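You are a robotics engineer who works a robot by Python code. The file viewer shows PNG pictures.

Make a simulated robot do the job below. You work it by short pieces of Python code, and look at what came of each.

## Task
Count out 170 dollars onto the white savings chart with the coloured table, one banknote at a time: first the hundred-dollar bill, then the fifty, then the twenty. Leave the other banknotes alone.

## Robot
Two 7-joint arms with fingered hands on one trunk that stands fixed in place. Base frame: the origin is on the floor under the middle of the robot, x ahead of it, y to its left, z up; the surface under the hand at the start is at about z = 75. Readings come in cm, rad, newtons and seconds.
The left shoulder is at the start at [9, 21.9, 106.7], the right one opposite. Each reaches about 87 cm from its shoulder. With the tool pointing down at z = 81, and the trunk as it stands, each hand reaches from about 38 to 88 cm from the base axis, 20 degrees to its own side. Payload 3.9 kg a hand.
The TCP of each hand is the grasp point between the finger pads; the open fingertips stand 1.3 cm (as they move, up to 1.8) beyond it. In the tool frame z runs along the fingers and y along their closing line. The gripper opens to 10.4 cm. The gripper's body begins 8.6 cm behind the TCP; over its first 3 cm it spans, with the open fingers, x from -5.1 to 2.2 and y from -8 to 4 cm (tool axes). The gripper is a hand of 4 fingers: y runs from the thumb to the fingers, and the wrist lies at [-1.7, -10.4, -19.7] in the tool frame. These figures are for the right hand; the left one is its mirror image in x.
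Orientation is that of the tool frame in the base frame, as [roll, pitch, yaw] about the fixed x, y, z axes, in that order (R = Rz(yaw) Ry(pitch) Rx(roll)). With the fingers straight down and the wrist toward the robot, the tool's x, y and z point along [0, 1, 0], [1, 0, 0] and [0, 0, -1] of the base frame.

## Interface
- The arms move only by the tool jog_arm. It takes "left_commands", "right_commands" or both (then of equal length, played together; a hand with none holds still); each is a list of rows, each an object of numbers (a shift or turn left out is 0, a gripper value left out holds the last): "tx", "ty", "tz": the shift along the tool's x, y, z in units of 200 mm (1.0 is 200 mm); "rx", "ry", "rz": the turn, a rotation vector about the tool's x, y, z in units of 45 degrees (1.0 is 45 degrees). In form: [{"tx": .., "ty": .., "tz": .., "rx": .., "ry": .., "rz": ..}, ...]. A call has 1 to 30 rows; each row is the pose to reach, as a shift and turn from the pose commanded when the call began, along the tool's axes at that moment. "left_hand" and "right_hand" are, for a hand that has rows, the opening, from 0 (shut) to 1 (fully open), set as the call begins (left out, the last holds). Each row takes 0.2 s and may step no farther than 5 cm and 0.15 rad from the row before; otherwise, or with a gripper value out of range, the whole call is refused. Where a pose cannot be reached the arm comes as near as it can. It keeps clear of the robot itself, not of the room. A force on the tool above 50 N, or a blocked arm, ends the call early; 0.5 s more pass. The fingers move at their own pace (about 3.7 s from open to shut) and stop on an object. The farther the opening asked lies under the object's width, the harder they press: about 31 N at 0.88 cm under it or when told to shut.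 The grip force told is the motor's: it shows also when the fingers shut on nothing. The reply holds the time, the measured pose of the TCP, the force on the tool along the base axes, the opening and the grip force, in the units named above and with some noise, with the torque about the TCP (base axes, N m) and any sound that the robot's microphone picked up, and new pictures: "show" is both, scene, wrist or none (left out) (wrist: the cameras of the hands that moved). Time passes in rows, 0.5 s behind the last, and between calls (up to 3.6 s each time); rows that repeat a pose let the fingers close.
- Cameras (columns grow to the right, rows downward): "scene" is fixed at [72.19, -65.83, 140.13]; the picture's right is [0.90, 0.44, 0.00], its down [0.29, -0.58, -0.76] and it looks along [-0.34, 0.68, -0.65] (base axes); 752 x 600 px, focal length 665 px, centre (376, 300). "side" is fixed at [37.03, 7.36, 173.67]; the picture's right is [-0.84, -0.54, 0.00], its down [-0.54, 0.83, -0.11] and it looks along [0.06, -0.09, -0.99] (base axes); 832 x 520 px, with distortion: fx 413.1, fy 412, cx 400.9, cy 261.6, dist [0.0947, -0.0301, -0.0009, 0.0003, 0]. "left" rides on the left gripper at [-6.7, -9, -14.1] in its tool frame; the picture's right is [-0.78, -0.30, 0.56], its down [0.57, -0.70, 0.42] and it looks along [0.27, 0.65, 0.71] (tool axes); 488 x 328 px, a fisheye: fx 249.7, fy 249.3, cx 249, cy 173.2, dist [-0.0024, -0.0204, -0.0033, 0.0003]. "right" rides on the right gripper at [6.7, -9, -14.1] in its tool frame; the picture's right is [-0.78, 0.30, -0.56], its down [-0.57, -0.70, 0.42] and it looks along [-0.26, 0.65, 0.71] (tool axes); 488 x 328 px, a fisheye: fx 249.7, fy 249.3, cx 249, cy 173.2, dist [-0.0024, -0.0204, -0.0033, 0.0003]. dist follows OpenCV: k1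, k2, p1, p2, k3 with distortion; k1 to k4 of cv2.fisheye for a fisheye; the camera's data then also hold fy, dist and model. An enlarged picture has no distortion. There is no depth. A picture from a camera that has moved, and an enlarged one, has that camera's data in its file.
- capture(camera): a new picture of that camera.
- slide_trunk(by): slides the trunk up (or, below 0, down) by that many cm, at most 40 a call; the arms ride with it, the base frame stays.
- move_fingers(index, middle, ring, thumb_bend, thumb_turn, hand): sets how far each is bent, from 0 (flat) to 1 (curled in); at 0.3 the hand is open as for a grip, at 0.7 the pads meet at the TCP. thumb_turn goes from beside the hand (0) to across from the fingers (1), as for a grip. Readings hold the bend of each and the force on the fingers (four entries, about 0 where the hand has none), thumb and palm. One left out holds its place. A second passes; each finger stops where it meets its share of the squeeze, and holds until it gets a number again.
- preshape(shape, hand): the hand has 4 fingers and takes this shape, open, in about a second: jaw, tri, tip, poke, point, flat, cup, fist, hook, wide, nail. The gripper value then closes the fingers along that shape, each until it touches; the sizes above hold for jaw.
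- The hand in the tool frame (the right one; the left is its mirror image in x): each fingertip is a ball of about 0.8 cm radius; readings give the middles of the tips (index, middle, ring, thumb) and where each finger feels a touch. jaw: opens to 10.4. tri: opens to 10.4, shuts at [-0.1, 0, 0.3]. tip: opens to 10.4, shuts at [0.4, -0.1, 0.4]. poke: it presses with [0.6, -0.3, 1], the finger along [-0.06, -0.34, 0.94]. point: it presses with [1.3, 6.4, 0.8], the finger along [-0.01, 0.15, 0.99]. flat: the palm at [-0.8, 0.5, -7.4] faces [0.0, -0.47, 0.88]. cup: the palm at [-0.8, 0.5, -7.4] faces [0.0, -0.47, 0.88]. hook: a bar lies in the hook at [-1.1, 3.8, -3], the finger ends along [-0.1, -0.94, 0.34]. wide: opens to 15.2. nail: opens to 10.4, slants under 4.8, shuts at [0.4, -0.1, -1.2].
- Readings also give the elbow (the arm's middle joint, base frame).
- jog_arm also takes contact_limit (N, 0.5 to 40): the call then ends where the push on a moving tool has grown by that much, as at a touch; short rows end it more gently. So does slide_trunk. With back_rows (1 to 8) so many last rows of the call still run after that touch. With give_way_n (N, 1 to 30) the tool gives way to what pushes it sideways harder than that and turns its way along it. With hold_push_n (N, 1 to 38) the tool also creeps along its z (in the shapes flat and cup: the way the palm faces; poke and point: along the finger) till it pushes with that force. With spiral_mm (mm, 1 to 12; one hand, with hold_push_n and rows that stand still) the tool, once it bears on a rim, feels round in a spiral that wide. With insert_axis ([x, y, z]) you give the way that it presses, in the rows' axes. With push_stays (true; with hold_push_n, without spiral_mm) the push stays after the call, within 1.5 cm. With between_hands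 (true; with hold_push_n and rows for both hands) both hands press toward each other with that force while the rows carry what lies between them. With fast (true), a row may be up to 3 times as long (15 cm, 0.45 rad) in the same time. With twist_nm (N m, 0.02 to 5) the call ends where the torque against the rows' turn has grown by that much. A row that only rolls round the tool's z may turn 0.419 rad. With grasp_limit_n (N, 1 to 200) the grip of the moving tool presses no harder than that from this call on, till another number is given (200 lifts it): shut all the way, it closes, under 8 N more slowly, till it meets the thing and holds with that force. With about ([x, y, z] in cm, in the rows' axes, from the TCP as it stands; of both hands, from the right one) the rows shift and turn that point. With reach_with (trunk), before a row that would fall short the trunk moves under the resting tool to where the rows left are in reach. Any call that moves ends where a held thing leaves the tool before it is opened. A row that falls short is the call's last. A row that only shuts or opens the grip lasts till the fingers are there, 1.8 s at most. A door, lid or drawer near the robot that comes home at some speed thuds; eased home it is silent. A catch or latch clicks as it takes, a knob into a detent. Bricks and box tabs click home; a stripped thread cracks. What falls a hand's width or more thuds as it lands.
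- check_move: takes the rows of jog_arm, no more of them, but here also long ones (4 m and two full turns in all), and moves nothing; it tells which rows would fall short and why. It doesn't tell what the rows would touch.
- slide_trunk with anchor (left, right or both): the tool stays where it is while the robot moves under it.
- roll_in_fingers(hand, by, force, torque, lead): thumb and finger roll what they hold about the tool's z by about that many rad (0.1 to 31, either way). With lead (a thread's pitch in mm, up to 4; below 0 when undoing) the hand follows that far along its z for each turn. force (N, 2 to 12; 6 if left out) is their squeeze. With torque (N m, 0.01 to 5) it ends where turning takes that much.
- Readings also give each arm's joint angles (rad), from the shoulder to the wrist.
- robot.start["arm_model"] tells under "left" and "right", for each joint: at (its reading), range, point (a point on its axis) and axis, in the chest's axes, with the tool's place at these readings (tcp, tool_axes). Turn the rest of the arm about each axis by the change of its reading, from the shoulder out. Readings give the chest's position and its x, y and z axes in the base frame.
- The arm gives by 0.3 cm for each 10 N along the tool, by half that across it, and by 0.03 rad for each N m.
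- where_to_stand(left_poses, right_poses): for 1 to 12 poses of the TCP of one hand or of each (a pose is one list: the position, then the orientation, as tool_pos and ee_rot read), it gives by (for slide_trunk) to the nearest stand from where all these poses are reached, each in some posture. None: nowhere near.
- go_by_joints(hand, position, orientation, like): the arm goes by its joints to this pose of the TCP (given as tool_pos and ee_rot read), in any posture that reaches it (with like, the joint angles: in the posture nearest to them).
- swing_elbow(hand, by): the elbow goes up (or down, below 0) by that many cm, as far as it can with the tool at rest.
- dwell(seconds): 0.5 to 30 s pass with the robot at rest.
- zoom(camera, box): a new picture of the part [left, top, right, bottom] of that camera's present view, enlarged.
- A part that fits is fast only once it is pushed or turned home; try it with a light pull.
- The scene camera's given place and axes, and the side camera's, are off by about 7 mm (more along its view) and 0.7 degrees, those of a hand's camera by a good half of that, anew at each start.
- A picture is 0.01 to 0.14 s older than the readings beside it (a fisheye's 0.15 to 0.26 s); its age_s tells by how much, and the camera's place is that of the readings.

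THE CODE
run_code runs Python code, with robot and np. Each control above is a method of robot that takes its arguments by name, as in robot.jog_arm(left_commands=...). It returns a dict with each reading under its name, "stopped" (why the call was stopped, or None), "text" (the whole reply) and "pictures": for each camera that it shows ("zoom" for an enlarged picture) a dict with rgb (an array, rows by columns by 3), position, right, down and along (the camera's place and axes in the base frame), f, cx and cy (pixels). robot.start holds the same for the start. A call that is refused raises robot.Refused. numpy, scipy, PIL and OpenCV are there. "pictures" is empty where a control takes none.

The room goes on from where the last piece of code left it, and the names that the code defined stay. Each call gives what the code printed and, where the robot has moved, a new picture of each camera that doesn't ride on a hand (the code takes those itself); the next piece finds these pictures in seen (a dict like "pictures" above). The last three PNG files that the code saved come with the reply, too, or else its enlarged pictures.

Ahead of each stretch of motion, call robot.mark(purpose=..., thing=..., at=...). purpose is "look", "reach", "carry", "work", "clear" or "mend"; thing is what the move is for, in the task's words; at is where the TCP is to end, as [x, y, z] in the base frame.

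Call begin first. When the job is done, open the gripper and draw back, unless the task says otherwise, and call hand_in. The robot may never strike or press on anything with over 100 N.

Request:
begin()

```text
The code runs in /workdir/runs/start0.
clock: 0.0
left_tool_pos: [52.96, 9.82, 100.33]
left_ee_rot: [3.141, 0.0, 1.57]
left_wrist_force: [-0.2, 0.4, 0.5]
left_wrist_torque: [-0.05, 0.05, 0.01]
left_gripper_width: 10.39
left_grasp_force: 0.2
left_shape: jaw
left_bend: [0.3, 0.3, 0.3, 0.3, 0.98]
left_finger forces: [0.0, 0.0, 0.0, 0.0, 0.0, 0.1]
left_fingertips: [[-1.2, 5.84, 0.32], [1.17, 5.96, 0.37], [3.53, 6.02, 0.0], [0.03, -5.99, 0.06]]
left_joint angles: [1.307, 1.164, -0.885, 2.262, 1.175, -1.618, 1.326]
left_elbow: [29.58, 42.61, 109.2]
right_tool_pos: [50.44, -33.68, 95.92]
right_ee_rot: [3.142, 0.001, 1.571]
right_wrist_force: [0.1, -0.2, 0.8]
right_wrist_torque: [-0.03, 0.0, 0.05]
right_gripper_width: 10.39
right_grasp_force: 0.0
right_shape: jaw
right_bend: [0.3, 0.3, 0.3, 0.3, 0.98]
right_finger forces: [0.1, 0.0, 0.0, 0.0, 0.0, 0.0]
right_fingertips: [[1.16, 5.8, 0.33], [-1.09, 6.08, 0.41], [-3.52, 5.89, 0.01], [0.0, -5.97, 0.12]]
right_joint angles: [0.105, 1.433, 0.202, 2.295, 1.236, -1.405, 0.73]
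right_elbow: [11.13, -50.74, 102.06]
trunk travel left (down, up): [-50.6, 43.4]
chest position: [0.07, 0.03, 105.26]
chest axes: [[1.0, -0.0002, -0.0002], [0.0002, 1.0, 0.0001], [0.0002, -0.0001, 1.0]]
at 0 s; pictures: scene, side
```

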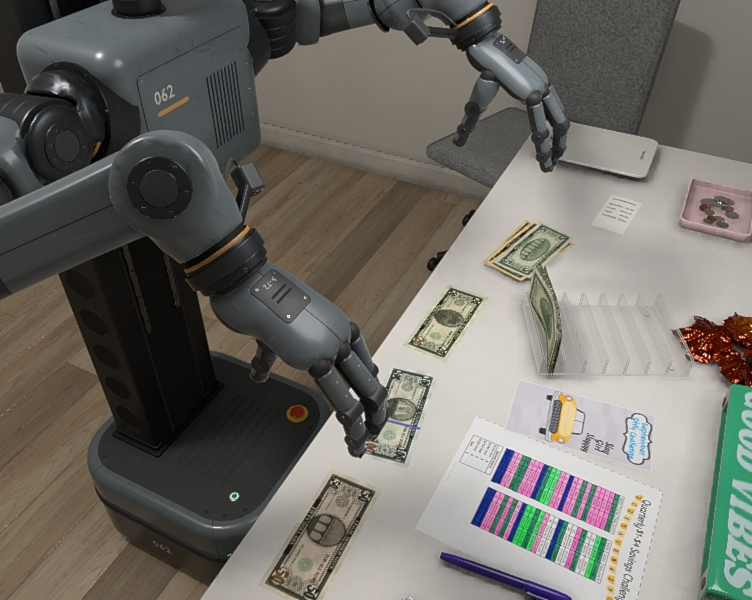

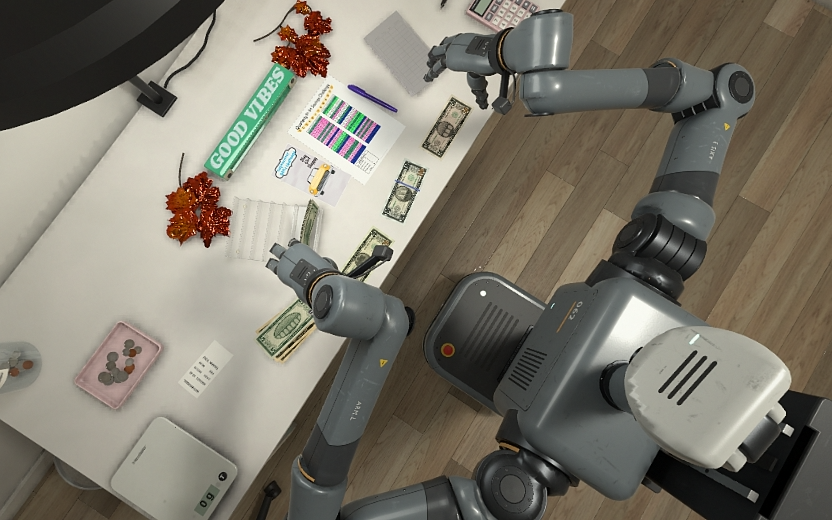

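```python
from PIL import Image
import cv2
print(robot.start.keys())
print(robot.start['text'][:300])
for k,v in robot.start['pictures'].items():
    print(k,{a:b for a,b in v.items() if a!='rgb'})
def save(p,name):
    Image.fromarray(np.asarray(p['rgb']).astype(np.uint8)).save(name)
z1=robot.zoom(camera='scene',box=[240,350,520,600])['pictures']['zoom']
z2=robot.zoom(camera='scene',box=[380,200,620,400])['pictures']['zoom']
z3=robot.zoom(camera='side',box=[270,60,510,300])['pictures']['zoom']
for z in (z1,z2,z3): print(z['rgb'].shape,{a:b for a,b in z.items() if a!='rgb'})
save(z1,'z1.png');save(z2,'z2.png');save(z3,'z3.png')
```

```text
dict_keys(['stopped', 'text', 'clock', 'left_tool_pos', 'left_ee_rot', 'left_wrist_force', 'left_wrist_torque', 'left_gripper_width', 'left_grasp_force', 'left_shape', 'left_bend', 'left_finger forces', 'left_fingertips', 'left_joint angles', 'left_elbow', 'right_tool_pos', 'right_ee_rot', 'right_wrist_force', 'right_wrist_torque', 'right_gripper_width', 'right_grasp_force', 'right_shape', 'right_bend', 'right_finger forces', 'right_fingertips', 'right_joint angles', 'right_elbow', 'trunk travel left (down, up)', 'chest position', 'chest axes', 'pictures', 'arm_model'])
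clock: 0.0
left_tool_pos: [52.96, 9.82, 100.33]
left_ee_rot: [3.141, 0.0, 1.57]
left_wrist_force: [-0.2, 0.4, 0.5]
left_wrist_torque: [-0.05, 0.05, 0.01]
left_gripper_width: 10.39
left_grasp_force: 0.2
left_shape: jaw
left_bend: [0.3, 0.3, 0.3, 0.3, 0.98]
left_finger forces: [0.0, 0.0, 0.0, 0.0, 0.0
scene {'position': array([ 72.19, -65.83, 140.13]), 'right': array([0.8973, 0.4414, 0.    ]), 'down': array([ 0.2859, -0.5811, -0.762 ]), 'along': array([-0.3364,  0.6837, -0.6476]), 'f': 665.0, 'cx': 376.0, 'cy': 300.0, 'age_s': 0.061}
right {'position': array([ 41.45, -26.98, 109.96]), 'right': array([ 0.2954, -0.7773,  0.5555]), 'down': array([-0.7015, -0.5712, -0.4262]), 'along': array([ 0.6485, -0.2637, -0.714 ]), 'f': 249.7, 'cx': 249.0, 'cy': 173.2, 'fy': 249.3, 'dist': array([-0.0024, -0.0204, -0.0033,  0.0003]), 'model': 'fisheye', 'age_s': 0.254}
left {'position': array([ 43.94,   3.19, 114.42]), 'right': array([-0.2961, -0.7752, -0.5581]), 'down': array([-0.7013,  0.5732, -0.4238]), 'along': array([ 0.6484,  0.2659, -0.7134]), 'f': 249.7, 'cx': 249.0, 'cy': 173.2, 'fy': 249.3, 'dist': array([-0.0024, -0.0204, -0.0033,  0.0003]), 'model': 'fisheye', 'age_s': 0.224}
side {'position': array([ 37.03,   7.36, 173.67]), 'right': array([-0.8401, -0.5425,  0.    ]), 'down': array([-0.5391,  0.8348, -0.1117]), 'along': array([ 0.0606, -0.0939, -0.9937]), 'f': 413.1, 'cx': 400.9, 'cy': 261.6, 'fy': 412.0, 'dist': array([ 0.0947, -0.0301, -0.0009,  0.0003,  0.    ]), 'model': 'radial', 'age_s': 0.076}
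(600, 752, 3) {'position': array([ 72.19, -65.83, 140.13]), 'right': array([0.8973, 0.4414, 0.    ]), 'down': array([ 0.2859, -0.5811, -0.762 ]), 'along': array([-0.3364,  0.6837, -0.6476]), 'f': 1596.0, 'cx': 366.4, 'cy': -120.0, 'age_s': 0.061}
(600, 752, 3) {'position': array([ 72.19, -65.83, 140.13]), 'right': array([0.8973, 0.4414, 0.    ]), 'down': array([ 0.2859, -0.5811, -0.762 ]), 'along': array([-0.3364,  0.6837, -0.6476]), 'f': 1995.0, 'cx': 4.0, 'cy': 300.0, 'age_s': 0.061}
(518, 832, 3) {'position': array([ 37.03,   7.36, 173.67]), 'right': array([-0.8401, -0.5425,  0.    ]), 'down': array([-0.5391,  0.8348, -0.1117]), 'along': array([ 0.0606, -0.0939, -0.9937]), 'f': 906.1, 'cx': 439.3, 'cy': 433.9, 'age_s': 0.076}
at 0 s; pictures: z1.png, z2.png, z3.png
```

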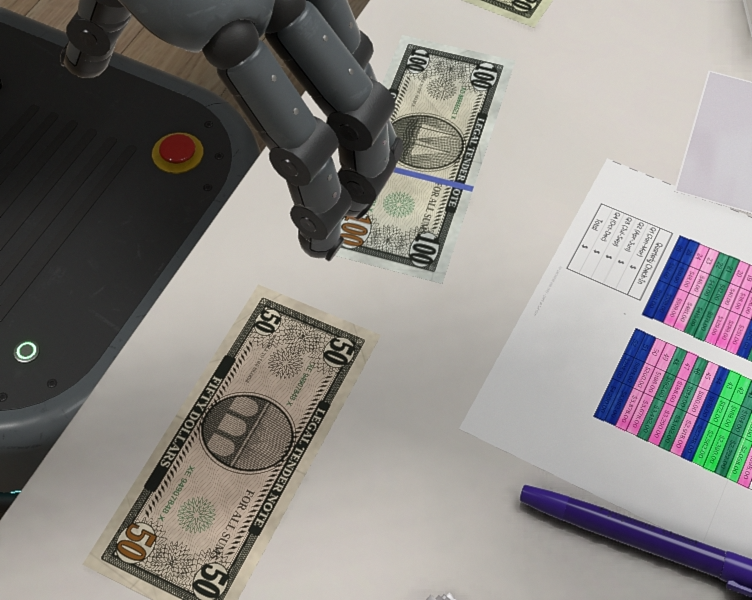

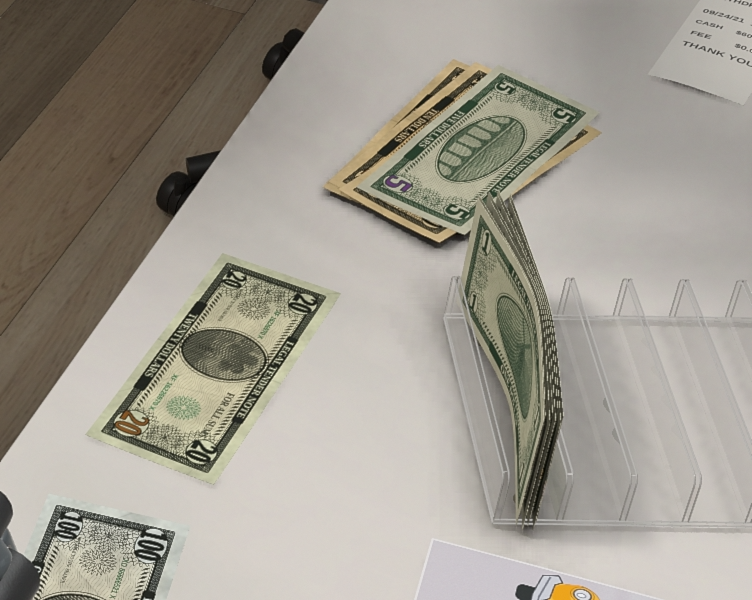

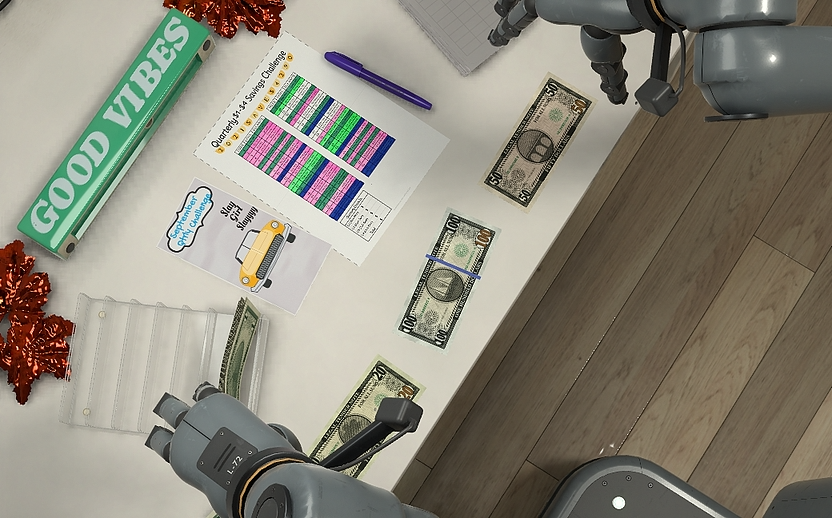

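```python
def proj(p,P):
    P=np.asarray(P,float); d=P-p['position']
    x=d@p['right'];y=d@p['down'];z=d@p['along']
    f=p['f'];fy=p.get('fy',f);m=p.get('model')
    if m=='fisheye':
        r=np.hypot(x,y);th=np.arctan2(r,z);k=p['dist']
        td=th*(1+k[0]*th**2+k[1]*th**4+k[2]*th**6+k[3]*th**8)
        a=x/np.maximum(r,1e-9)*td;b=y/np.maximum(r,1e-9)*td
    else:
        a=x/z;b=y/z
        if m=='radial':
            k1,k2,p1,p2,k3=p['dist'];r2=a*a+b*b;s=1+k1*r2+k2*r2**2+k3*r2**3
            a,b=a*s+2*p1*a*b+p2*(r2+2*a*a),b*s+p1*(r2+2*b*b)+2*p2*a*b
    return np.stack([p['cx']+f*a,p['cy']+fy*b],-1)
def ray(p,uv):
    f=p['f'];fy=p.get('fy',f);m=p.get('model')
    K=np.array([[f,0,p['cx']],[0,fy,p['cy']],[0,0,1.]])
    q=np.array(uv,float).reshape(1,1,2)
    if m=='fisheye': a,b=cv2.fisheye.undistortPoints(q,K,np.array(p['dist'])).ravel()
    elif m=='radial': a,b=cv2.undistortPoints(q,K,np.array(p['dist'])).ravel()
    else: a=(uv[0]-p['cx'])/f;b=(uv[1]-p['cy'])/fy
    d=a*p['right']+b*p['down']+p['along'];return d/np.linalg.norm(d)
def onz(p,uv,z=75):
    d=ray(p,uv);return p['position']+d*(z-p['position'][2])/d[2]
def tri(*obs):
    A=np.zeros((3,3));b=np.zeros(3)
    for p,uv in obs:
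        d=ray(p,uv);M=np.eye(3)-np.outer(d,d);A+=M;b+=M@p['position']
    X=np.linalg.solve(A,b)
    return X,[np.linalg.norm(np.cross(X-p['position'],ray(p,uv))) for p,uv in obs]
def ortho(p,x0=30,x1=80,y0=-45,y1=25,z=75,s=14,grid=5):
    # picture: up = +x, left = +y
    ys=y1-np.arange(int((y1-y0)*s))/s; xs=x1-np.arange(int((x1-x0)*s))/s
    Y,X=np.meshgrid(ys,xs);uv=proj(p,np.stack([X,Y,np.full_like(X,z)],-1)).astype(np.float32)
    im=cv2.remap(np.asarray(p['rgb']).astype(np.uint8),uv[...,0],uv[...,1],cv2.INTER_CUBIC)
    if grid:
        ov=im.copy()
        for x in np.arange(np.ceil(x0/grid)*grid,x1,grid):
            r=int(round((x1-x)*s));cv2.line(ov,(0,r),(im.shape[1],r),(255,0,0),1);cv2.putText(im,'%g'%x,(2,r-2),0,.45,(255,0,0),1);cv2.putText(ov,'%g'%x,(2,r-2),0,.45,(255,0,0),1)
        for y in np.arange(np.ceil(y0/grid)*grid,y1,grid):
            c=int(round((y1-y)*s));cv2.line(ov,(c,0),(c,im.shape[0]),(255,0,0),1);cv2.putText(im,'%g'%y,(c+2,12),0,.45,(255,0,0),1);cv2.putText(ov,'%g'%y,(c+2,12),0,.45,(255,0,0),1)
        im=cv2.addWeighted(im,.7,ov,.3,0)
    return im
np.set_printoptions(precision=2,suppress=True)
for a,b in [((259,286),(522,213)),((380,335),(481,182)),((83,565),(595,102)),((460,430),(450,139)),((608,159),(360,265)),((443,285),(448,207)),((516,60),(395,332)),((217,485),(378,354)),((86,436),(426,388))]:
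    print(tri((z1 if a not in [(217,485),(86,436)] else z2,a),(z3,b)))
S=robot.start['pictures']
Image.fromarray(ortho(S['scene'])).save('a.png')
Image.fromarray(ortho(z3)).save('b.png')
Image.fromarray(cv2.resize(np.hstack([S['left']['rgb'],S['right']['rgb']]),None,fx=1.6,fy=1.6,interpolation=cv2.INTER_CUBIC)).save('c.png')
print(robot.start['arm_model'])
```

```text
(array([ 48.21, -27.59,  76.87]), [np.float64(0.42393780929920793), np.float64(0.4239378092992108)])
(array([ 54.22, -27.83,  77.18]), [np.float64(0.03316268540353601), np.float64(0.03316268540354291)])
(array([ 48.33, -42.72,  77.15]), [np.float64(0.26238029627391474), np.float64(0.26238029627391074)])
(array([ 59.6 , -30.34,  76.95]), [np.float64(0.30004216265729716), np.float64(0.3000421626572891)])
(array([ 60.18, -12.89,  76.6 ]), [np.float64(0.2732835345716721), np.float64(0.27328353457167065)])
(array([ 55.7 , -23.67,  76.66]), [np.float64(0.18927038361568793), np.float64(0.1892703836156851)])
(array([53.1 , -8.61, 76.49]), [np.float64(0.002486807335396417), np.float64(0.0024868073353737628)])
(array([53.26, -5.63, 76.31]), [np.float64(0.10479062783128956), np.float64(0.10479062783130298)])
(array([46.77, -5.34, 76.3 ]), [np.float64(0.14928535924506195), np.float64(0.14928535924506176)])
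{'left': {'at': [1.30778, 1.16344, -0.88558, 2.26195, 1.17391, -1.61757, 1.3268], 'range': [[-1.15192, 2.96706], [-0.40143, 2.56563], [-2.56563, 2.56563], [0.03491, 2.51327], [-2.86234, 2.86234], [-2.00713, 2.00713], [-3.00197, 3.00197]], 'point': [[6.98, 15.36, 0.01], [8.97, 21.86, 1.46], [14.41, 28.6, 2.01], [29.29, 42.47, 4.15], [33.92, 32.51, 6.83], [42.51, 11.53, 14.65], [45.82, 11.53, 10.26]], 'axis': [[0.0, -0.9554, -0.2955], [0.2599, -0.2853, 0.9225], [-0.6275, -0.7761, -0.0632], [0.2632, -0.135, -0.9552], [-0.1646, 0.9694, -0.1824], [-0.7749, -0.2415, -0.5841], [-0.6019, -0.0001, 0.7986]], 'slides': [False, False, False, False, False, False, False], 'tcp': [52.95, 9.85, -5.0], 'tool_axes': [[0.0001, 1.0, 0.0002], [1.0, -0.0001, 0.0001], [0.0001, 0.0002, -1.0]]}, 'right': {'at': [0.10489, 1.43309, 0.20246, 2.29511, 1.23587, -1.40569, 0.72972], 'range': [[-1.15192, 2.96706], [-0.40143, 2.56563], [-2.56563, 2.56563], [0.03491, 2.51327], [-2.86234, 2.86234], [-2.00713, 2.00713], [-3.00197, 3.00197]], 'point': [[6.98, -15.35, 0.01], [7.2, -22.29, 0.02], [7.58, -30.88, -1.15], [11.33, -50.91, -3.0], [20.79, -45.94, 0.68], [39.97, -35.29, 10.36], [43.28, -35.28, 5.97]], 'axis': [[0.0, -0.9553, 0.2956], [-0.9945, -0.0309, -0.1002], [0.0444, -0.9899, -0.135], [-0.293, -0.1421, 0.9455], [0.6859, 0.6577, 0.3114], [0.5328, -0.7453, 0.4007], [0.6016, 0.0006, -0.7988]], 'slides': [False, False, False, False, False, False, False], 'tcp': [50.41, -33.59, -9.29], 'tool_axes': [[-0.0003, 1.0, 0.0005], [1.0, 0.0003, -0.0003], [-0.0003, 0.0005, -1.0]]}}
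at 0 s; pictures: a.png, b.png, c.png
```

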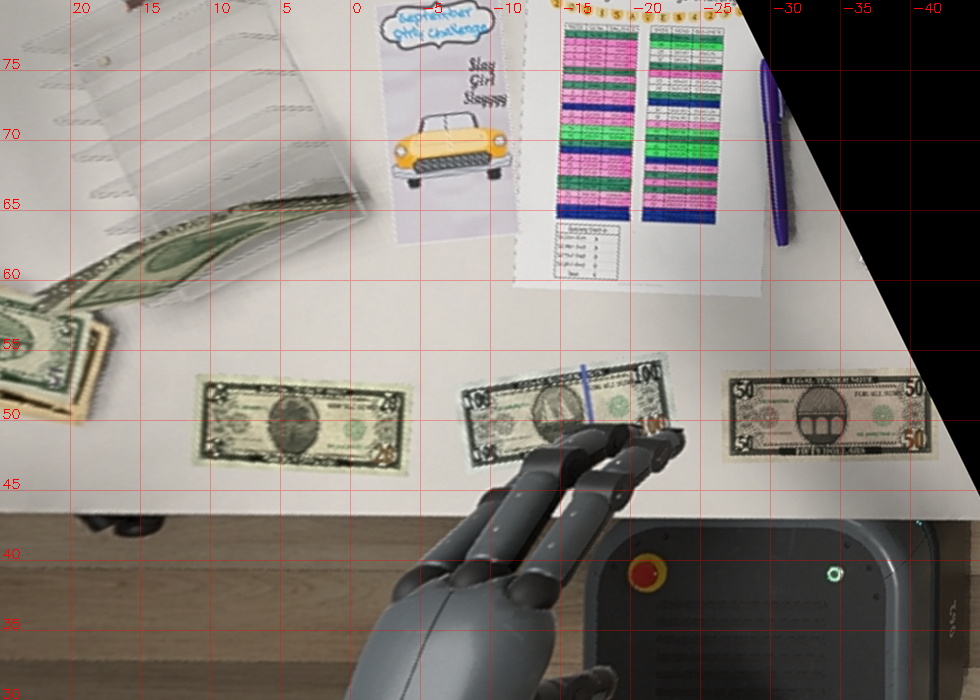

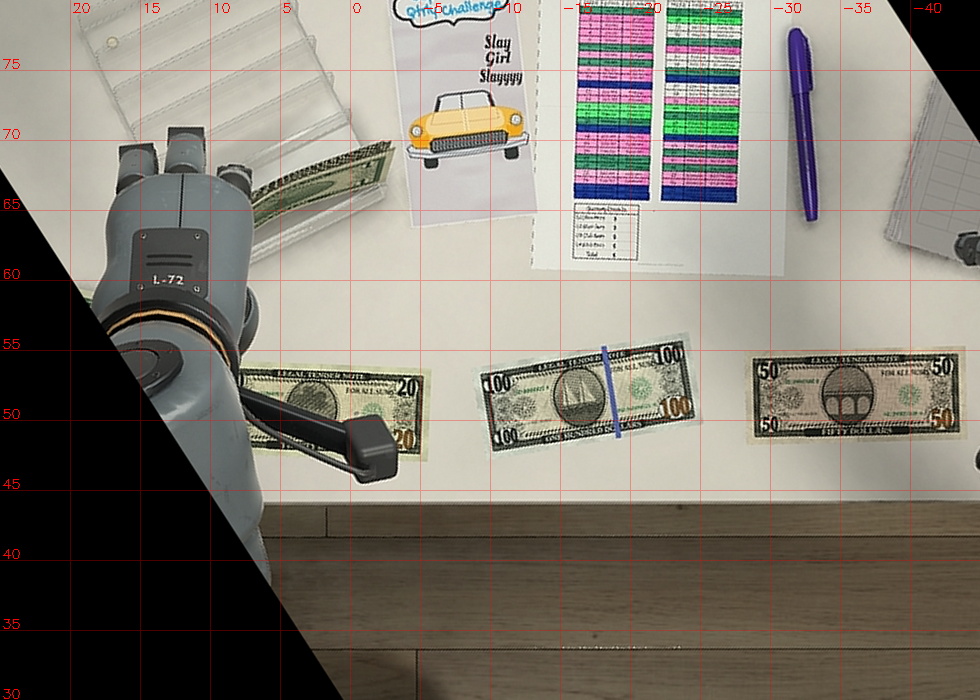

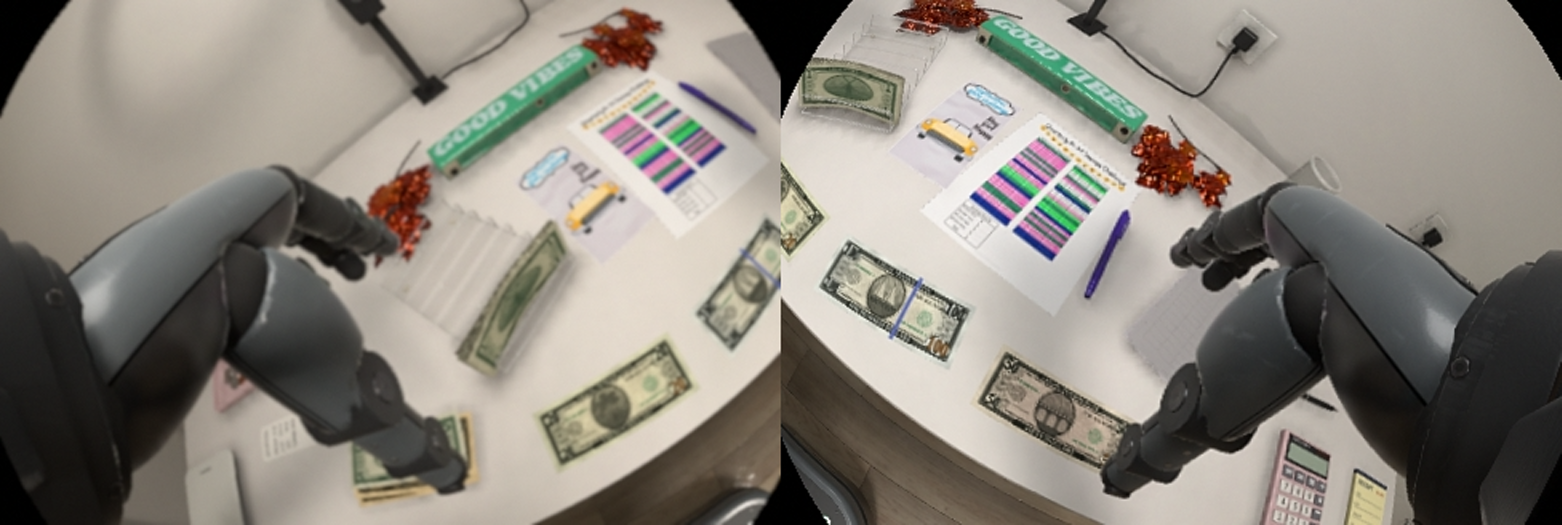

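```python
z4=robot.zoom(camera='scene',box=[240,460,400,600])['pictures']['zoom']
z5=robot.zoom(camera='scene',box=[220,300,420,470])['pictures']['zoom']
z6=robot.zoom(camera='scene',box=[430,30,600,185])['pictures']['zoom']
save(z4,'z1.png');save(z5,'z2.png');save(z6,'z3.png')
```

```text
at 0 s; pictures: z1.png, z2.png, z3.png
```

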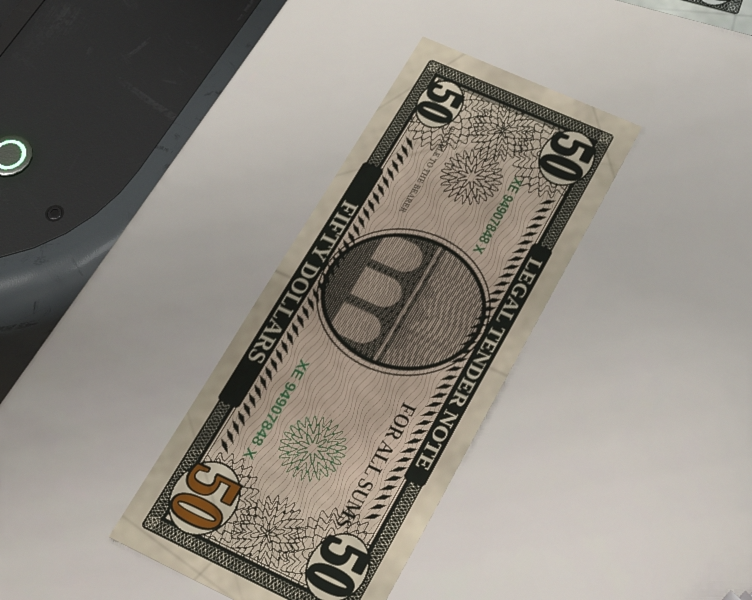

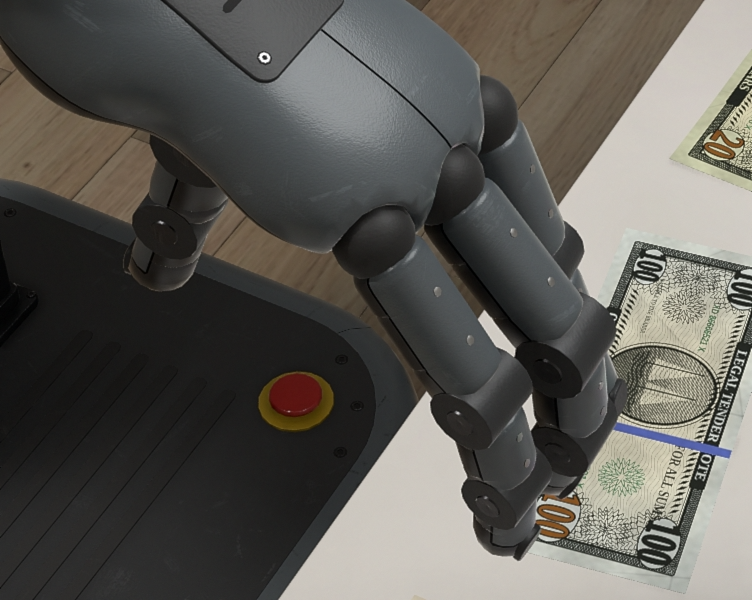

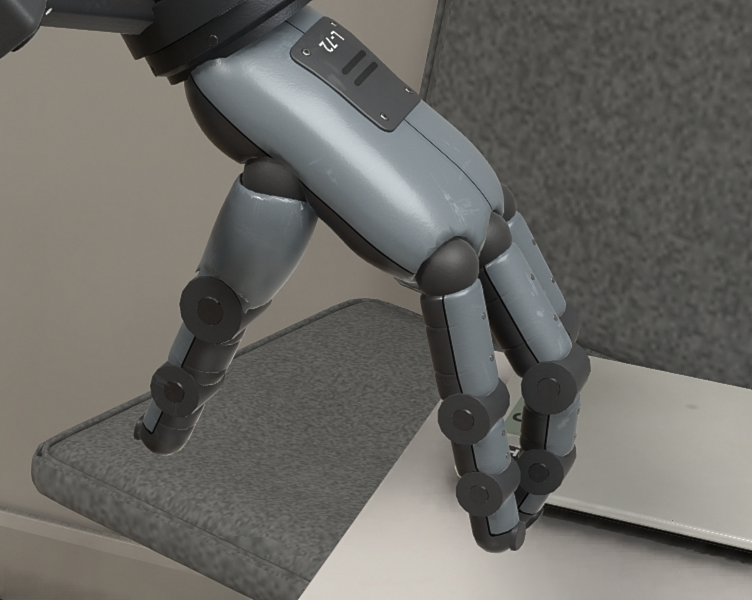

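```python
from scipy.spatial.transform import Rotation as Rot
from scipy.optimize import least_squares
def g(im): return cv2.GaussianBlur(cv2.cvtColor(im,cv2.COLOR_RGB2GRAY),(0,0),1.5).astype(np.float32)
zs=robot.zoom(camera='side',box=[150,40,560,400])['pictures']['zoom']
cams={'side':zs,'scene':S['scene'],'left':S['left'],'right':S['right']}
pts=[(50.5,-11.5),(51.7,-16.5),(53,-22),(51.5,-30.5),(51.7,-35.5),(51.8,-41.5),(50.3,-3.5),(63.5,-18.3),(67,-26),(67,-18),(73,-18.5),(73,-25),(79,-18.5),(79,-25.5),(70.5,-8),(75.5,-10.5),(80,-7)]
obs=[]
for i,(x,y) in enumerate(pts):
    t=g(ortho(zs,x-2.5,x+2.5,y-2.5,y+2.5,75,10,0))
    obs.append((i,'side',proj(zs,[x,y,75])))
    for c in ['scene','left','right']:
        im=g(ortho(cams[c],x-5.5,x+5.5,y-5.5,y+5.5,75,10,0))
        r=cv2.matchTemplate(im,t,cv2.TM_CCOEFF_NORMED);_,mx,_,loc=cv2.minMaxLoc(r)
        dx=-(loc[1]-30)/10;dy=-(loc[0]-30)/10
        print(i,c,round(mx,2),dx,dy,end=' | ')
        if mx>0.8: obs.append((i,c,proj(cams[c],[x+dx,y+dy,75])))
    print()
```

```text
0 scene 0.96 -1.2 1.4 | 0 left 0.96 -0.4 0.5 | 0 right 0.97 -0.7 0.9 | 
1 scene 0.81 -1.3 1.5 | 1 left 0.94 -0.5 0.4 | 1 right 0.96 -0.8 1.1 | 
2 scene 0.7 -1.3 1.6 | 2 left 0.6 -0.4 0.6 | 2 right 0.97 -0.8 1.2 | 
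3 scene 0.97 -1.4 1.7 | 3 left 0.16 3.0 -0.5 | 3 right 0.97 -0.8 1.4 | 
4 scene 0.97 -1.5 1.9 | 4 left 0.0 3.0 3.0 | 4 right 0.97 -0.8 1.6 | 
5 scene 0.59 -1.6 2.0 | 5 left 0.0 3.0 3.0 | 5 right 0.5 -0.8 1.7 | 
6 scene 0.64 -1.2 1.3 | 6 left 0.66 -0.5 0.5 | 6 right 0.77 -2.0 0.9 | 
7 scene 0.96 -1.5 1.4 | 7 left 0.93 -0.4 0.3 | 7 right 0.94 -1.1 1.1 | 
8 scene 0.99 -1.6 1.5 | 8 left 0.97 -0.4 0.2 | 8 right 0.98 -1.1 1.4 | 
9 scene 0.99 -1.5 1.2 | 9 left 0.97 -0.3 0.2 | 9 right 0.99 -1.1 1.1 | 
10 scene 0.95 -1.6 1.1 | 10 left 0.93 -0.2 0.0 | 10 right 0.93 -1.2 1.1 | 
11 scene 0.96 -1.7 1.2 | 11 left 0.91 -0.3 -0.1 | 11 right 0.95 -1.3 1.2 | 
12 scene 0.98 -1.8 1.1 | 12 left 0.93 -0.1 0.0 | 12 right 0.97 -1.4 1.2 | 
13 scene 0.97 -1.8 1.3 | 13 left 0.94 -0.2 0.1 | 13 right 0.96 -1.4 1.5 | 
14 scene 0.98 -1.5 1.2 | 14 left 0.95 -0.1 0.3 | 14 right 0.97 -1.1 1.0 | 
15 scene 0.98 -1.6 1.1 | 15 left 0.92 0.0 0.2 | 15 right 0.97 -1.2 1.1 | 
16 scene 0.96 -1.7 0.9 | 16 left 0.74 0.1 0.2 | 16 right 0.83 -1.3 0.9 |
at 0 s; pictures: 008_zoom.png
```

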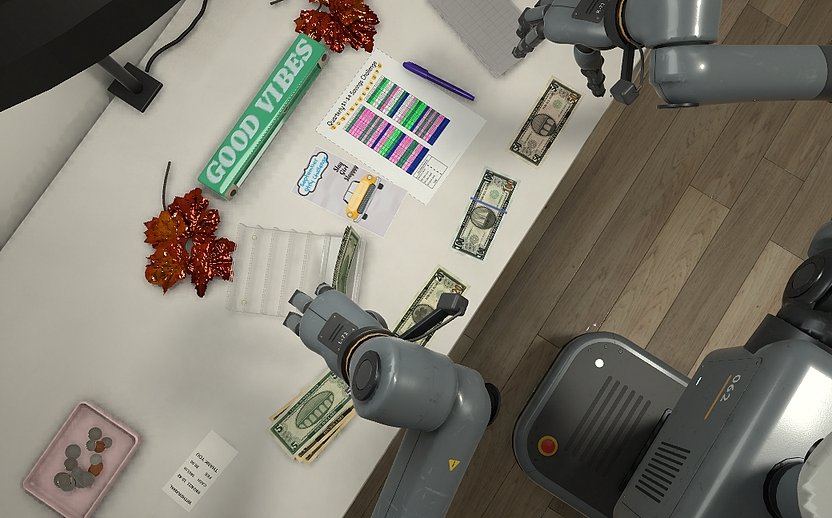

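```python
names=['side','scene','left','right']
def corr(p,c):
    q=dict(p);B=np.stack([p['right'],p['down'],p['along']],1)
    q['position']=p['position']+B@c[:3]
    B2=B@Rot.from_rotvec(c[3:]).as_matrix()
    q['right'],q['down'],q['along']=B2.T
    return q
# fingertips of both hands as seen by the scene camera
def Rm(r,h='right'): return Rot.from_euler('xyz',r[h+'_ee_rot']).as_matrix()
def tips(r,h='right'): return np.array(r[h+'_tool_pos'])+np.array(r[h+'_fingertips'])@Rm(r,h).T
print(proj(z5,tips(robot.start)),proj(z6,tips(robot.start,'left')))
def solve(zprior=(75,1.0),extra=[]):
    def res(v):
        C=v[:24].reshape(4,6);z=v[24];P=v[25:].reshape(-1,2)
        cc={n:corr(cams[n],C[i]) for i,n in enumerate(names)}
        r=[(proj(cc[c],[*P[i],z])-uv)/0.5 for i,c,uv in obs]
        for n,p,X,uv,sg in extra: r.append((proj(corr(p,C[names.index(n)]),X)-uv)/sg)
        for i,n in enumerate(names):
            k=1 if i<2 else .55
            r.append(C[i]/(k*np.array([.4,.4,.6,.007,.007,.007])))
        r.append([(z-zprior[0])/zprior[1]])
        return np.concatenate(r)
    s=least_squares(res,np.r_[np.zeros(24),75,np.ravel(pts)])
    cov=np.linalg.inv(s.jac.T@s.jac)
    print('cost',s.cost,len(s.fun),'z',s.x[24],np.sqrt(np.diag(cov))[24:28])
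    return {n:s.x[:24].reshape(4,6)[i] for i,n in enumerate(names)},s.x[24]
CC,ZT=solve()
for n in names: print(n,CC[n][:3],np.degrees(CC[n][3:]))
print(proj(corr(z5,CC['scene']),tips(robot.start)),proj(corr(z6,CC['scene']),tips(robot.start,'left')))
Image.fromarray(ortho(corr(S['scene'],CC['scene']),38,88,z=ZT)).save('a.png')
Image.fromarray(ortho(corr(z3,CC['side']),38,88,z=ZT)).save('b.png')
```

```text
[[589.71 412.88]
 [558.76 485.97]
 [503.79 548.9 ]
 [155.81 280.45]] [[497.24 522.66]
 [520.27 492.36]
 [542.8  451.31]
 [160.33 422.49]]
cost 18.185800711040688 139 z 75.24446905101401 [0.33 0.2  0.18 0.2 ]
side [0.01 0.17 0.73] [-0.48 -0.05  0.28]
scene [ 0.06 -0.18 -0.67] [-0.29  0.13 -0.46]
left [0.15 0.24 0.45] [-0.43 -0.   -0.01]
right [ 0.26 -0.14 -0.36] [-0.13  0.2   0.19]
[[578.25 403.27]
 [547.04 475.18]
 [492.23 536.85]
 [150.43 269.02]] [[488.36 524.59]
 [511.63 494.49]
 [534.49 453.73]
 [155.29 421.6 ]]
at 0 s; pictures: a.png, b.png
```

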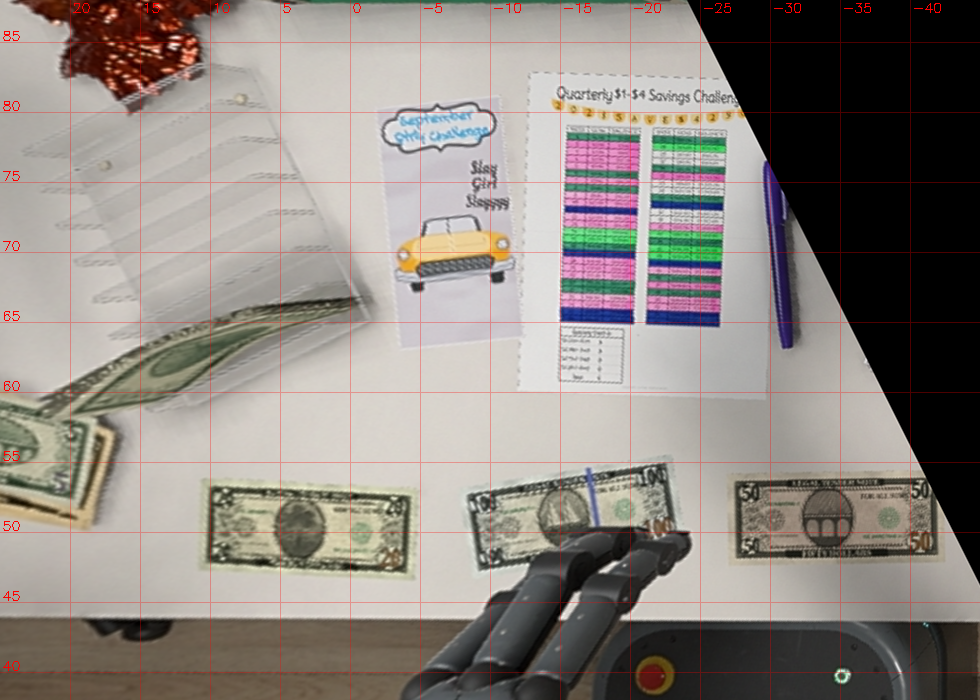

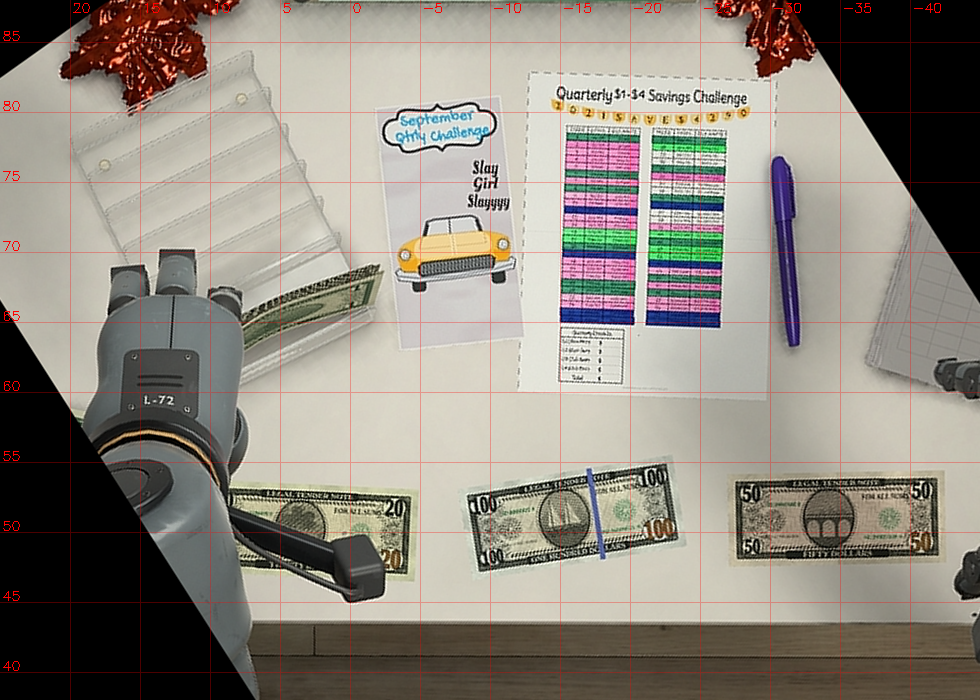

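```python
def Rt(tilt,yaw=0):
    t=np.radians(tilt)
    return Rot.from_euler('z',yaw,degrees=True).as_matrix()@np.array([[0,np.cos(t),np.sin(t)],[1,0,0],[0,np.sin(t),-np.cos(t)]])
last=robot.start
def pose(r=None):
    r=r or last
    return np.array(r['right_tool_pos'],float),Rm(r)
def row(p0,R0,p,R):
    t=R0.T@(np.asarray(p)-p0)/20;w=Rot.from_matrix(R0.T@R).as_rotvec()/(np.pi/4)
    return dict(zip(['tx','ty','tz','rx','ry','rz'],map(float,np.r_[t,w])))
p0,R0=pose()
for y,yaw,xp in [(-16,8.5,75),(-34.6,0,71),(3,-2,68)]:
    W=[((49.6,y,82),Rt(45,yaw)),((49.6,y,75.8),Rt(45,yaw)),((43,y,75.8),Rt(45)),((43,y,84),Rt(45)),((xp,-21,83),Rt(40)),((xp,-21,78.5),Rt(40))]
    print(robot.check_move(right_commands=[row(p0,R0,*w) for w in W])['text'])
def zo(cam,x0,x1,y0,y1,z=None,s=40,grid=1):
    z=z or ZT
    uv=proj(corr(S[cam],CC[cam]),[[x,y,z] for x in (x0,x1) for y in (y0,y1)])
    H,Wd=S[cam]['rgb'].shape[:2]
    box=[max(0,int(uv[:,0].min())),max(0,int(uv[:,1].min())),min(Wd,int(uv[:,0].max())+1),min(H,int(uv[:,1].max())+1)]
    p=corr(robot.zoom(camera=cam,box=box)['pictures']['zoom'],CC[cam])
    return ortho(p,x0,x1,y0,y1,z,s,grid)
Image.fromarray(zo('side',42,57,-26,-6)).save('a.png')
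Image.fromarray(np.vstack([zo('side',42,56,-45,-25),zo('scene',42,56,-45,-25)])).save('b.png')
Image.fromarray(zo('scene',42,56,-7,13)).save('c.png')
```

```text
right hand would fall short: row 1, 2, 3, 4, 5, 6 (row 1: joint 1, 2 at its end (1 is at the shoulder); short by 1.1 cm and 0.035 rad; another posture of the arm reaches the last pose; with reach_with the robot looks for a place from which the rows are in reach)
right fingertips at the last pose, as now bent (base frame): [[79.7, -19.7, 82.1], [79.8, -22.0, 82.1], [79.5, -24.4, 82.4], [70.4, -20.9, 74.6]]
every row is in reach
right fingertips at the last pose, as now bent (base frame): [[75.7, -19.7, 82.1], [75.8, -22.0, 82.1], [75.5, -24.4, 82.4], [66.4, -20.9, 74.6]]
every row is in reach
right fingertips at the last pose, as now bent (base frame): [[72.7, -19.7, 82.1], [72.8, -22.0, 82.1], [72.5, -24.4, 82.4], [63.4, -20.9, 74.6]]
at 0 s; pictures: scene, side, a.png, b.png, c.png
```

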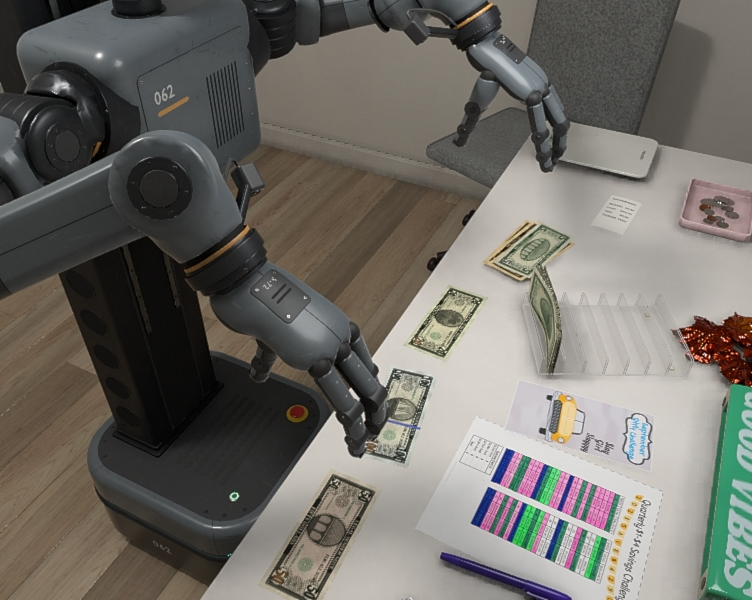

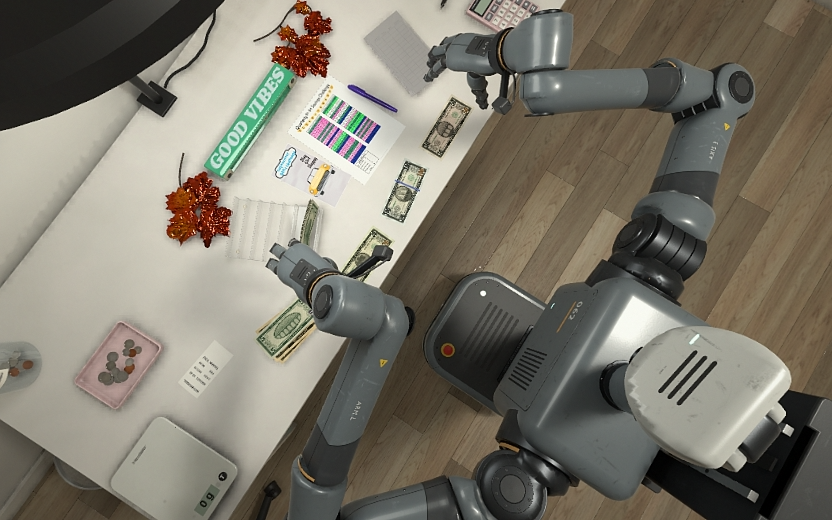

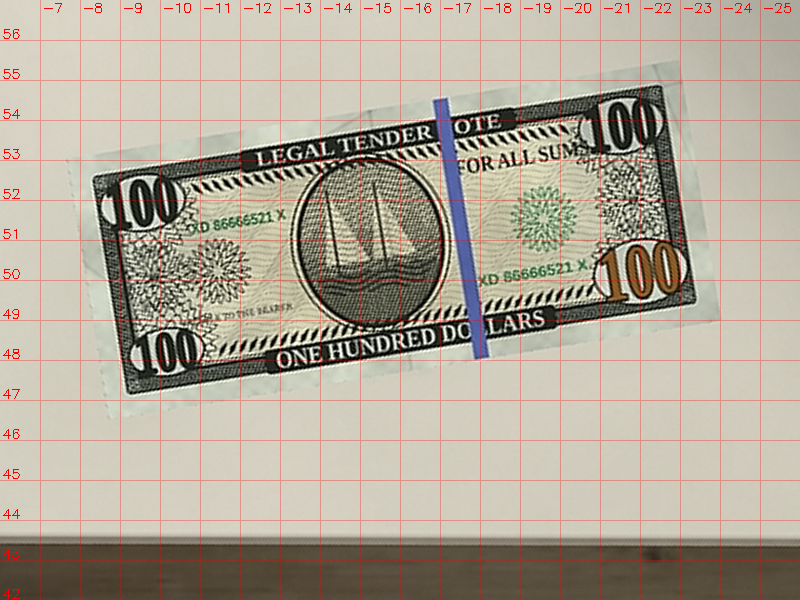

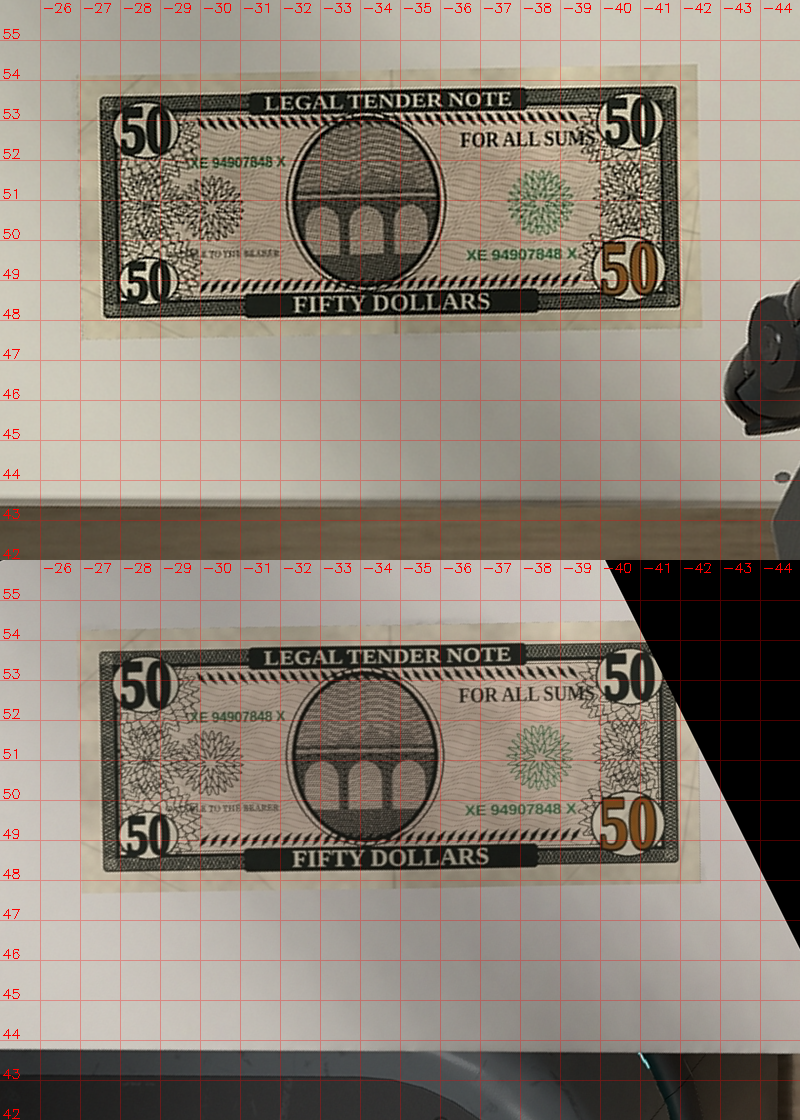

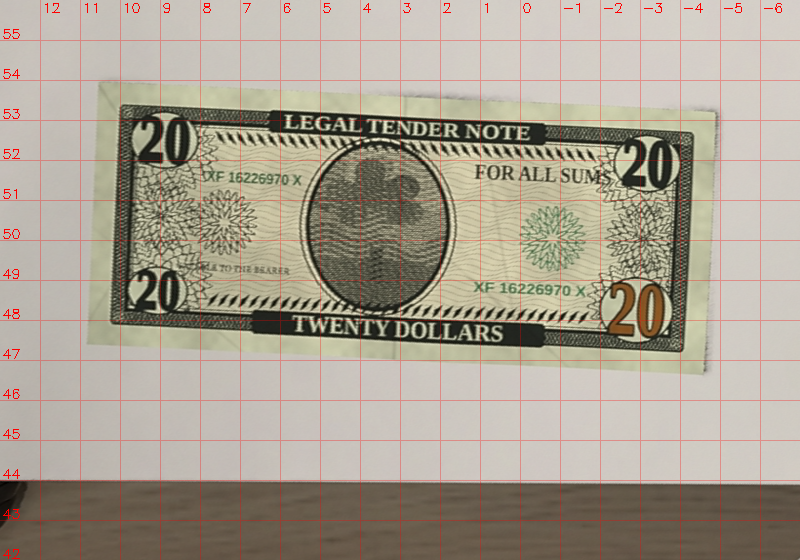

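```python
AM=robot.start['arm_model']['right'];lo,hi=np.array(AM['range']).T
def fk(q,chest=(0.07,0.03,105.26)):
    R=np.eye(3);t=np.zeros(3);J=[]
    for i in range(7):
        a=np.array(AM['axis'][i]);c=np.array(AM['point'][i]);J.append(R@c+t+chest)
        Ri=Rot.from_rotvec(a/np.linalg.norm(a)*(q[i]-AM['at'][i])).as_matrix()
        t=R@(c-Ri@c)+t;R=R@Ri
    return R@np.array(AM['tcp'])+t+chest,R@np.array(AM['tool_axes']).T,np.array(J)
def ik(p,R,q0,dz=0,w=.3):
    def f(q):
        a,b,_=fk(q,(0.07,0.03,105.26+dz));return np.r_[a-p,30*Rot.from_matrix(b.T@R).as_rotvec(),w*(q-q0)]
    s=least_squares(f,np.clip(q0,lo+1e-3,hi-1e-3),bounds=(lo,hi));return s.x,np.linalg.norm(s.fun[:6])
q0=np.array(last['right_joint angles'])
for y,yaw in [(-16,9),(-16,0),(-34.6,0),(3,-3)]:
    q=q0.copy();pp,RR=p0,R0
    for p,R in [((49.6,y,75.8),Rt(45,yaw)),((43,y,75.8),Rt(45)),((73,-21,79),Rt(40))]:
        for s in np.linspace(0,1,8)[1:]:
            q,e=ik(pp+(np.array(p)-pp)*s,RR@Rot.from_rotvec(s*Rot.from_matrix(RR.T@R).as_rotvec()).as_matrix(),q)
        pp,RR=np.array(p),R
        print(y,yaw,p,q,round(e,2),'elbow',fk(q)[2][3],'wrist',fk(q)[2][5])
for tilt,yaw in [(45,0),(45,4),(40,9),(35,9)]:
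    W=[((49.6,-16,82),Rt(tilt,yaw)),((49.6,-16,75.8),Rt(tilt,yaw)),((43,-16,75.8),Rt(45)),((43,-16,84),Rt(45)),((75,-21,83),Rt(40)),((75,-21,78.5),Rt(40))]
    print(tilt,yaw,robot.check_move(right_commands=[row(p0,R0,*w) for w in W])['text'].split('\n')[0])
```

```text
-16 9 (49.6, -16, 75.8) [-0.37  0.59 -0.47  2.12 -1.05 -0.39  1.43] 0.01 elbow [ -1.46 -37.02  81.61] wrist [ 28.85 -20.99  82.32]
-16 9 (43, -16, 75.8) [-0.62  0.5  -0.51  2.23 -1.37 -0.5   1.56] 0.0 elbow [ -8.58 -33.6   83.14] wrist [ 21.72 -17.69  82.31]
-16 9 (73, -21, 79) [ 0.38  0.57 -0.51  1.55 -0.42 -0.58  1.14] 0.0 elbow [ 20.64 -35.65  83.04] wrist [ 52.37 -22.69  87.34]
-16 0 (49.6, -16, 75.8) [-0.52  0.07 -0.41  2.12 -1.01 -0.3   0.92] 0.01 elbow [ -5.48 -22.43  78.83] wrist [ 28.32 -17.69  82.32]
-16 0 (43, -16, 75.8) [-0.85 -0.08 -0.43  2.23 -1.19 -0.06  0.93] 0.0 elbow [-12.49 -16.41  83.81] wrist [ 21.72 -17.69  82.31]
-16 0 (73, -21, 79) [ 0.31  0.32 -0.3   1.56 -0.35 -0.55  0.76] 0.0 elbow [ 19.36 -29.73  79.82] wrist [ 52.37 -22.69  87.34]
-34.6 0 (49.6, -34.6, 75.8) [-0.54  0.4  -0.02  2.17 -0.09 -0.19  0.47] 0.0 elbow [ -6.18 -32.65  81.31] wrist [ 28.32 -36.29  82.31]
-34.6 0 (43, -34.6, 75.8) [-0.78  0.38 -0.    2.29 -0.11 -0.07  0.46] 0.0 elbow [-12.47 -30.89  84.83] wrist [ 21.72 -36.29  82.3 ]
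-34.6 0 (73, -21, 79) [ 0.3   0.14 -0.16  1.57 -0.29 -0.54  0.48] 0.0 elbow [ 18.94 -25.05  78.71] wrist [ 52.37 -22.69  87.34]
3 -3 (49.6, 3, 75.8) [ 0.28  0.37 -1.19  1.84 -1.04 -1.34  1.53] 0.0 elbow [ 16.59 -29.62  78.7 ] wrist [28.26  2.43 82.31]
3 -3 (43, 3, 75.8) [ 0.18  0.44 -1.3   1.97 -1.14 -1.38  1.53] 0.0 elbow [ 13.48 -31.74  78.49] wrist [21.72  1.31 82.31]
3 -3 (73, -21, 79) [ 0.54  0.84 -0.83  1.55 -0.45 -0.64  1.57] 0.0 elbow [ 23.06 -40.87  89.05] wrist [ 52.37 -22.69  87.34]
45 0 right hand would fall short: row 1, 2, 3, 4, 5, 6 (row 1: joint 1, 2 at its end (1 is at the shoulder); short by 2.2 cm and 0.07 rad; another posture of the arm reaches the last pose; with reach_with the robot looks for a place from which the rows are in reach)
45 4 right hand would fall short: row 1, 2, 3, 4, 5, 6 (row 1: joint 1, 2 at its end (1 is at the shoulder); short by 1.7 cm and 0.052 rad; another posture of the arm reaches the last pose; with reach_with the robot looks for a place from which the rows are in reach)
40 9 right hand would fall short: row 2, 3, 4, 5, 6 (row 2: joint 1, 2 at its end (1 is at the shoulder); short by 6.3 cm and 0.0 rad; another posture of the arm reaches the last pose; with reach_with the robot looks for a place from which the rows are in reach)
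35 9 right hand would fall short: row 3 (row 3: the arm would meet the robot's body; short by 0.7 cm and 0.017 rad; another posture of the arm reaches the last pose; with reach_with the robot looks for a place from which the rows are in reach)
at 0 s; pictures: scene, side
```

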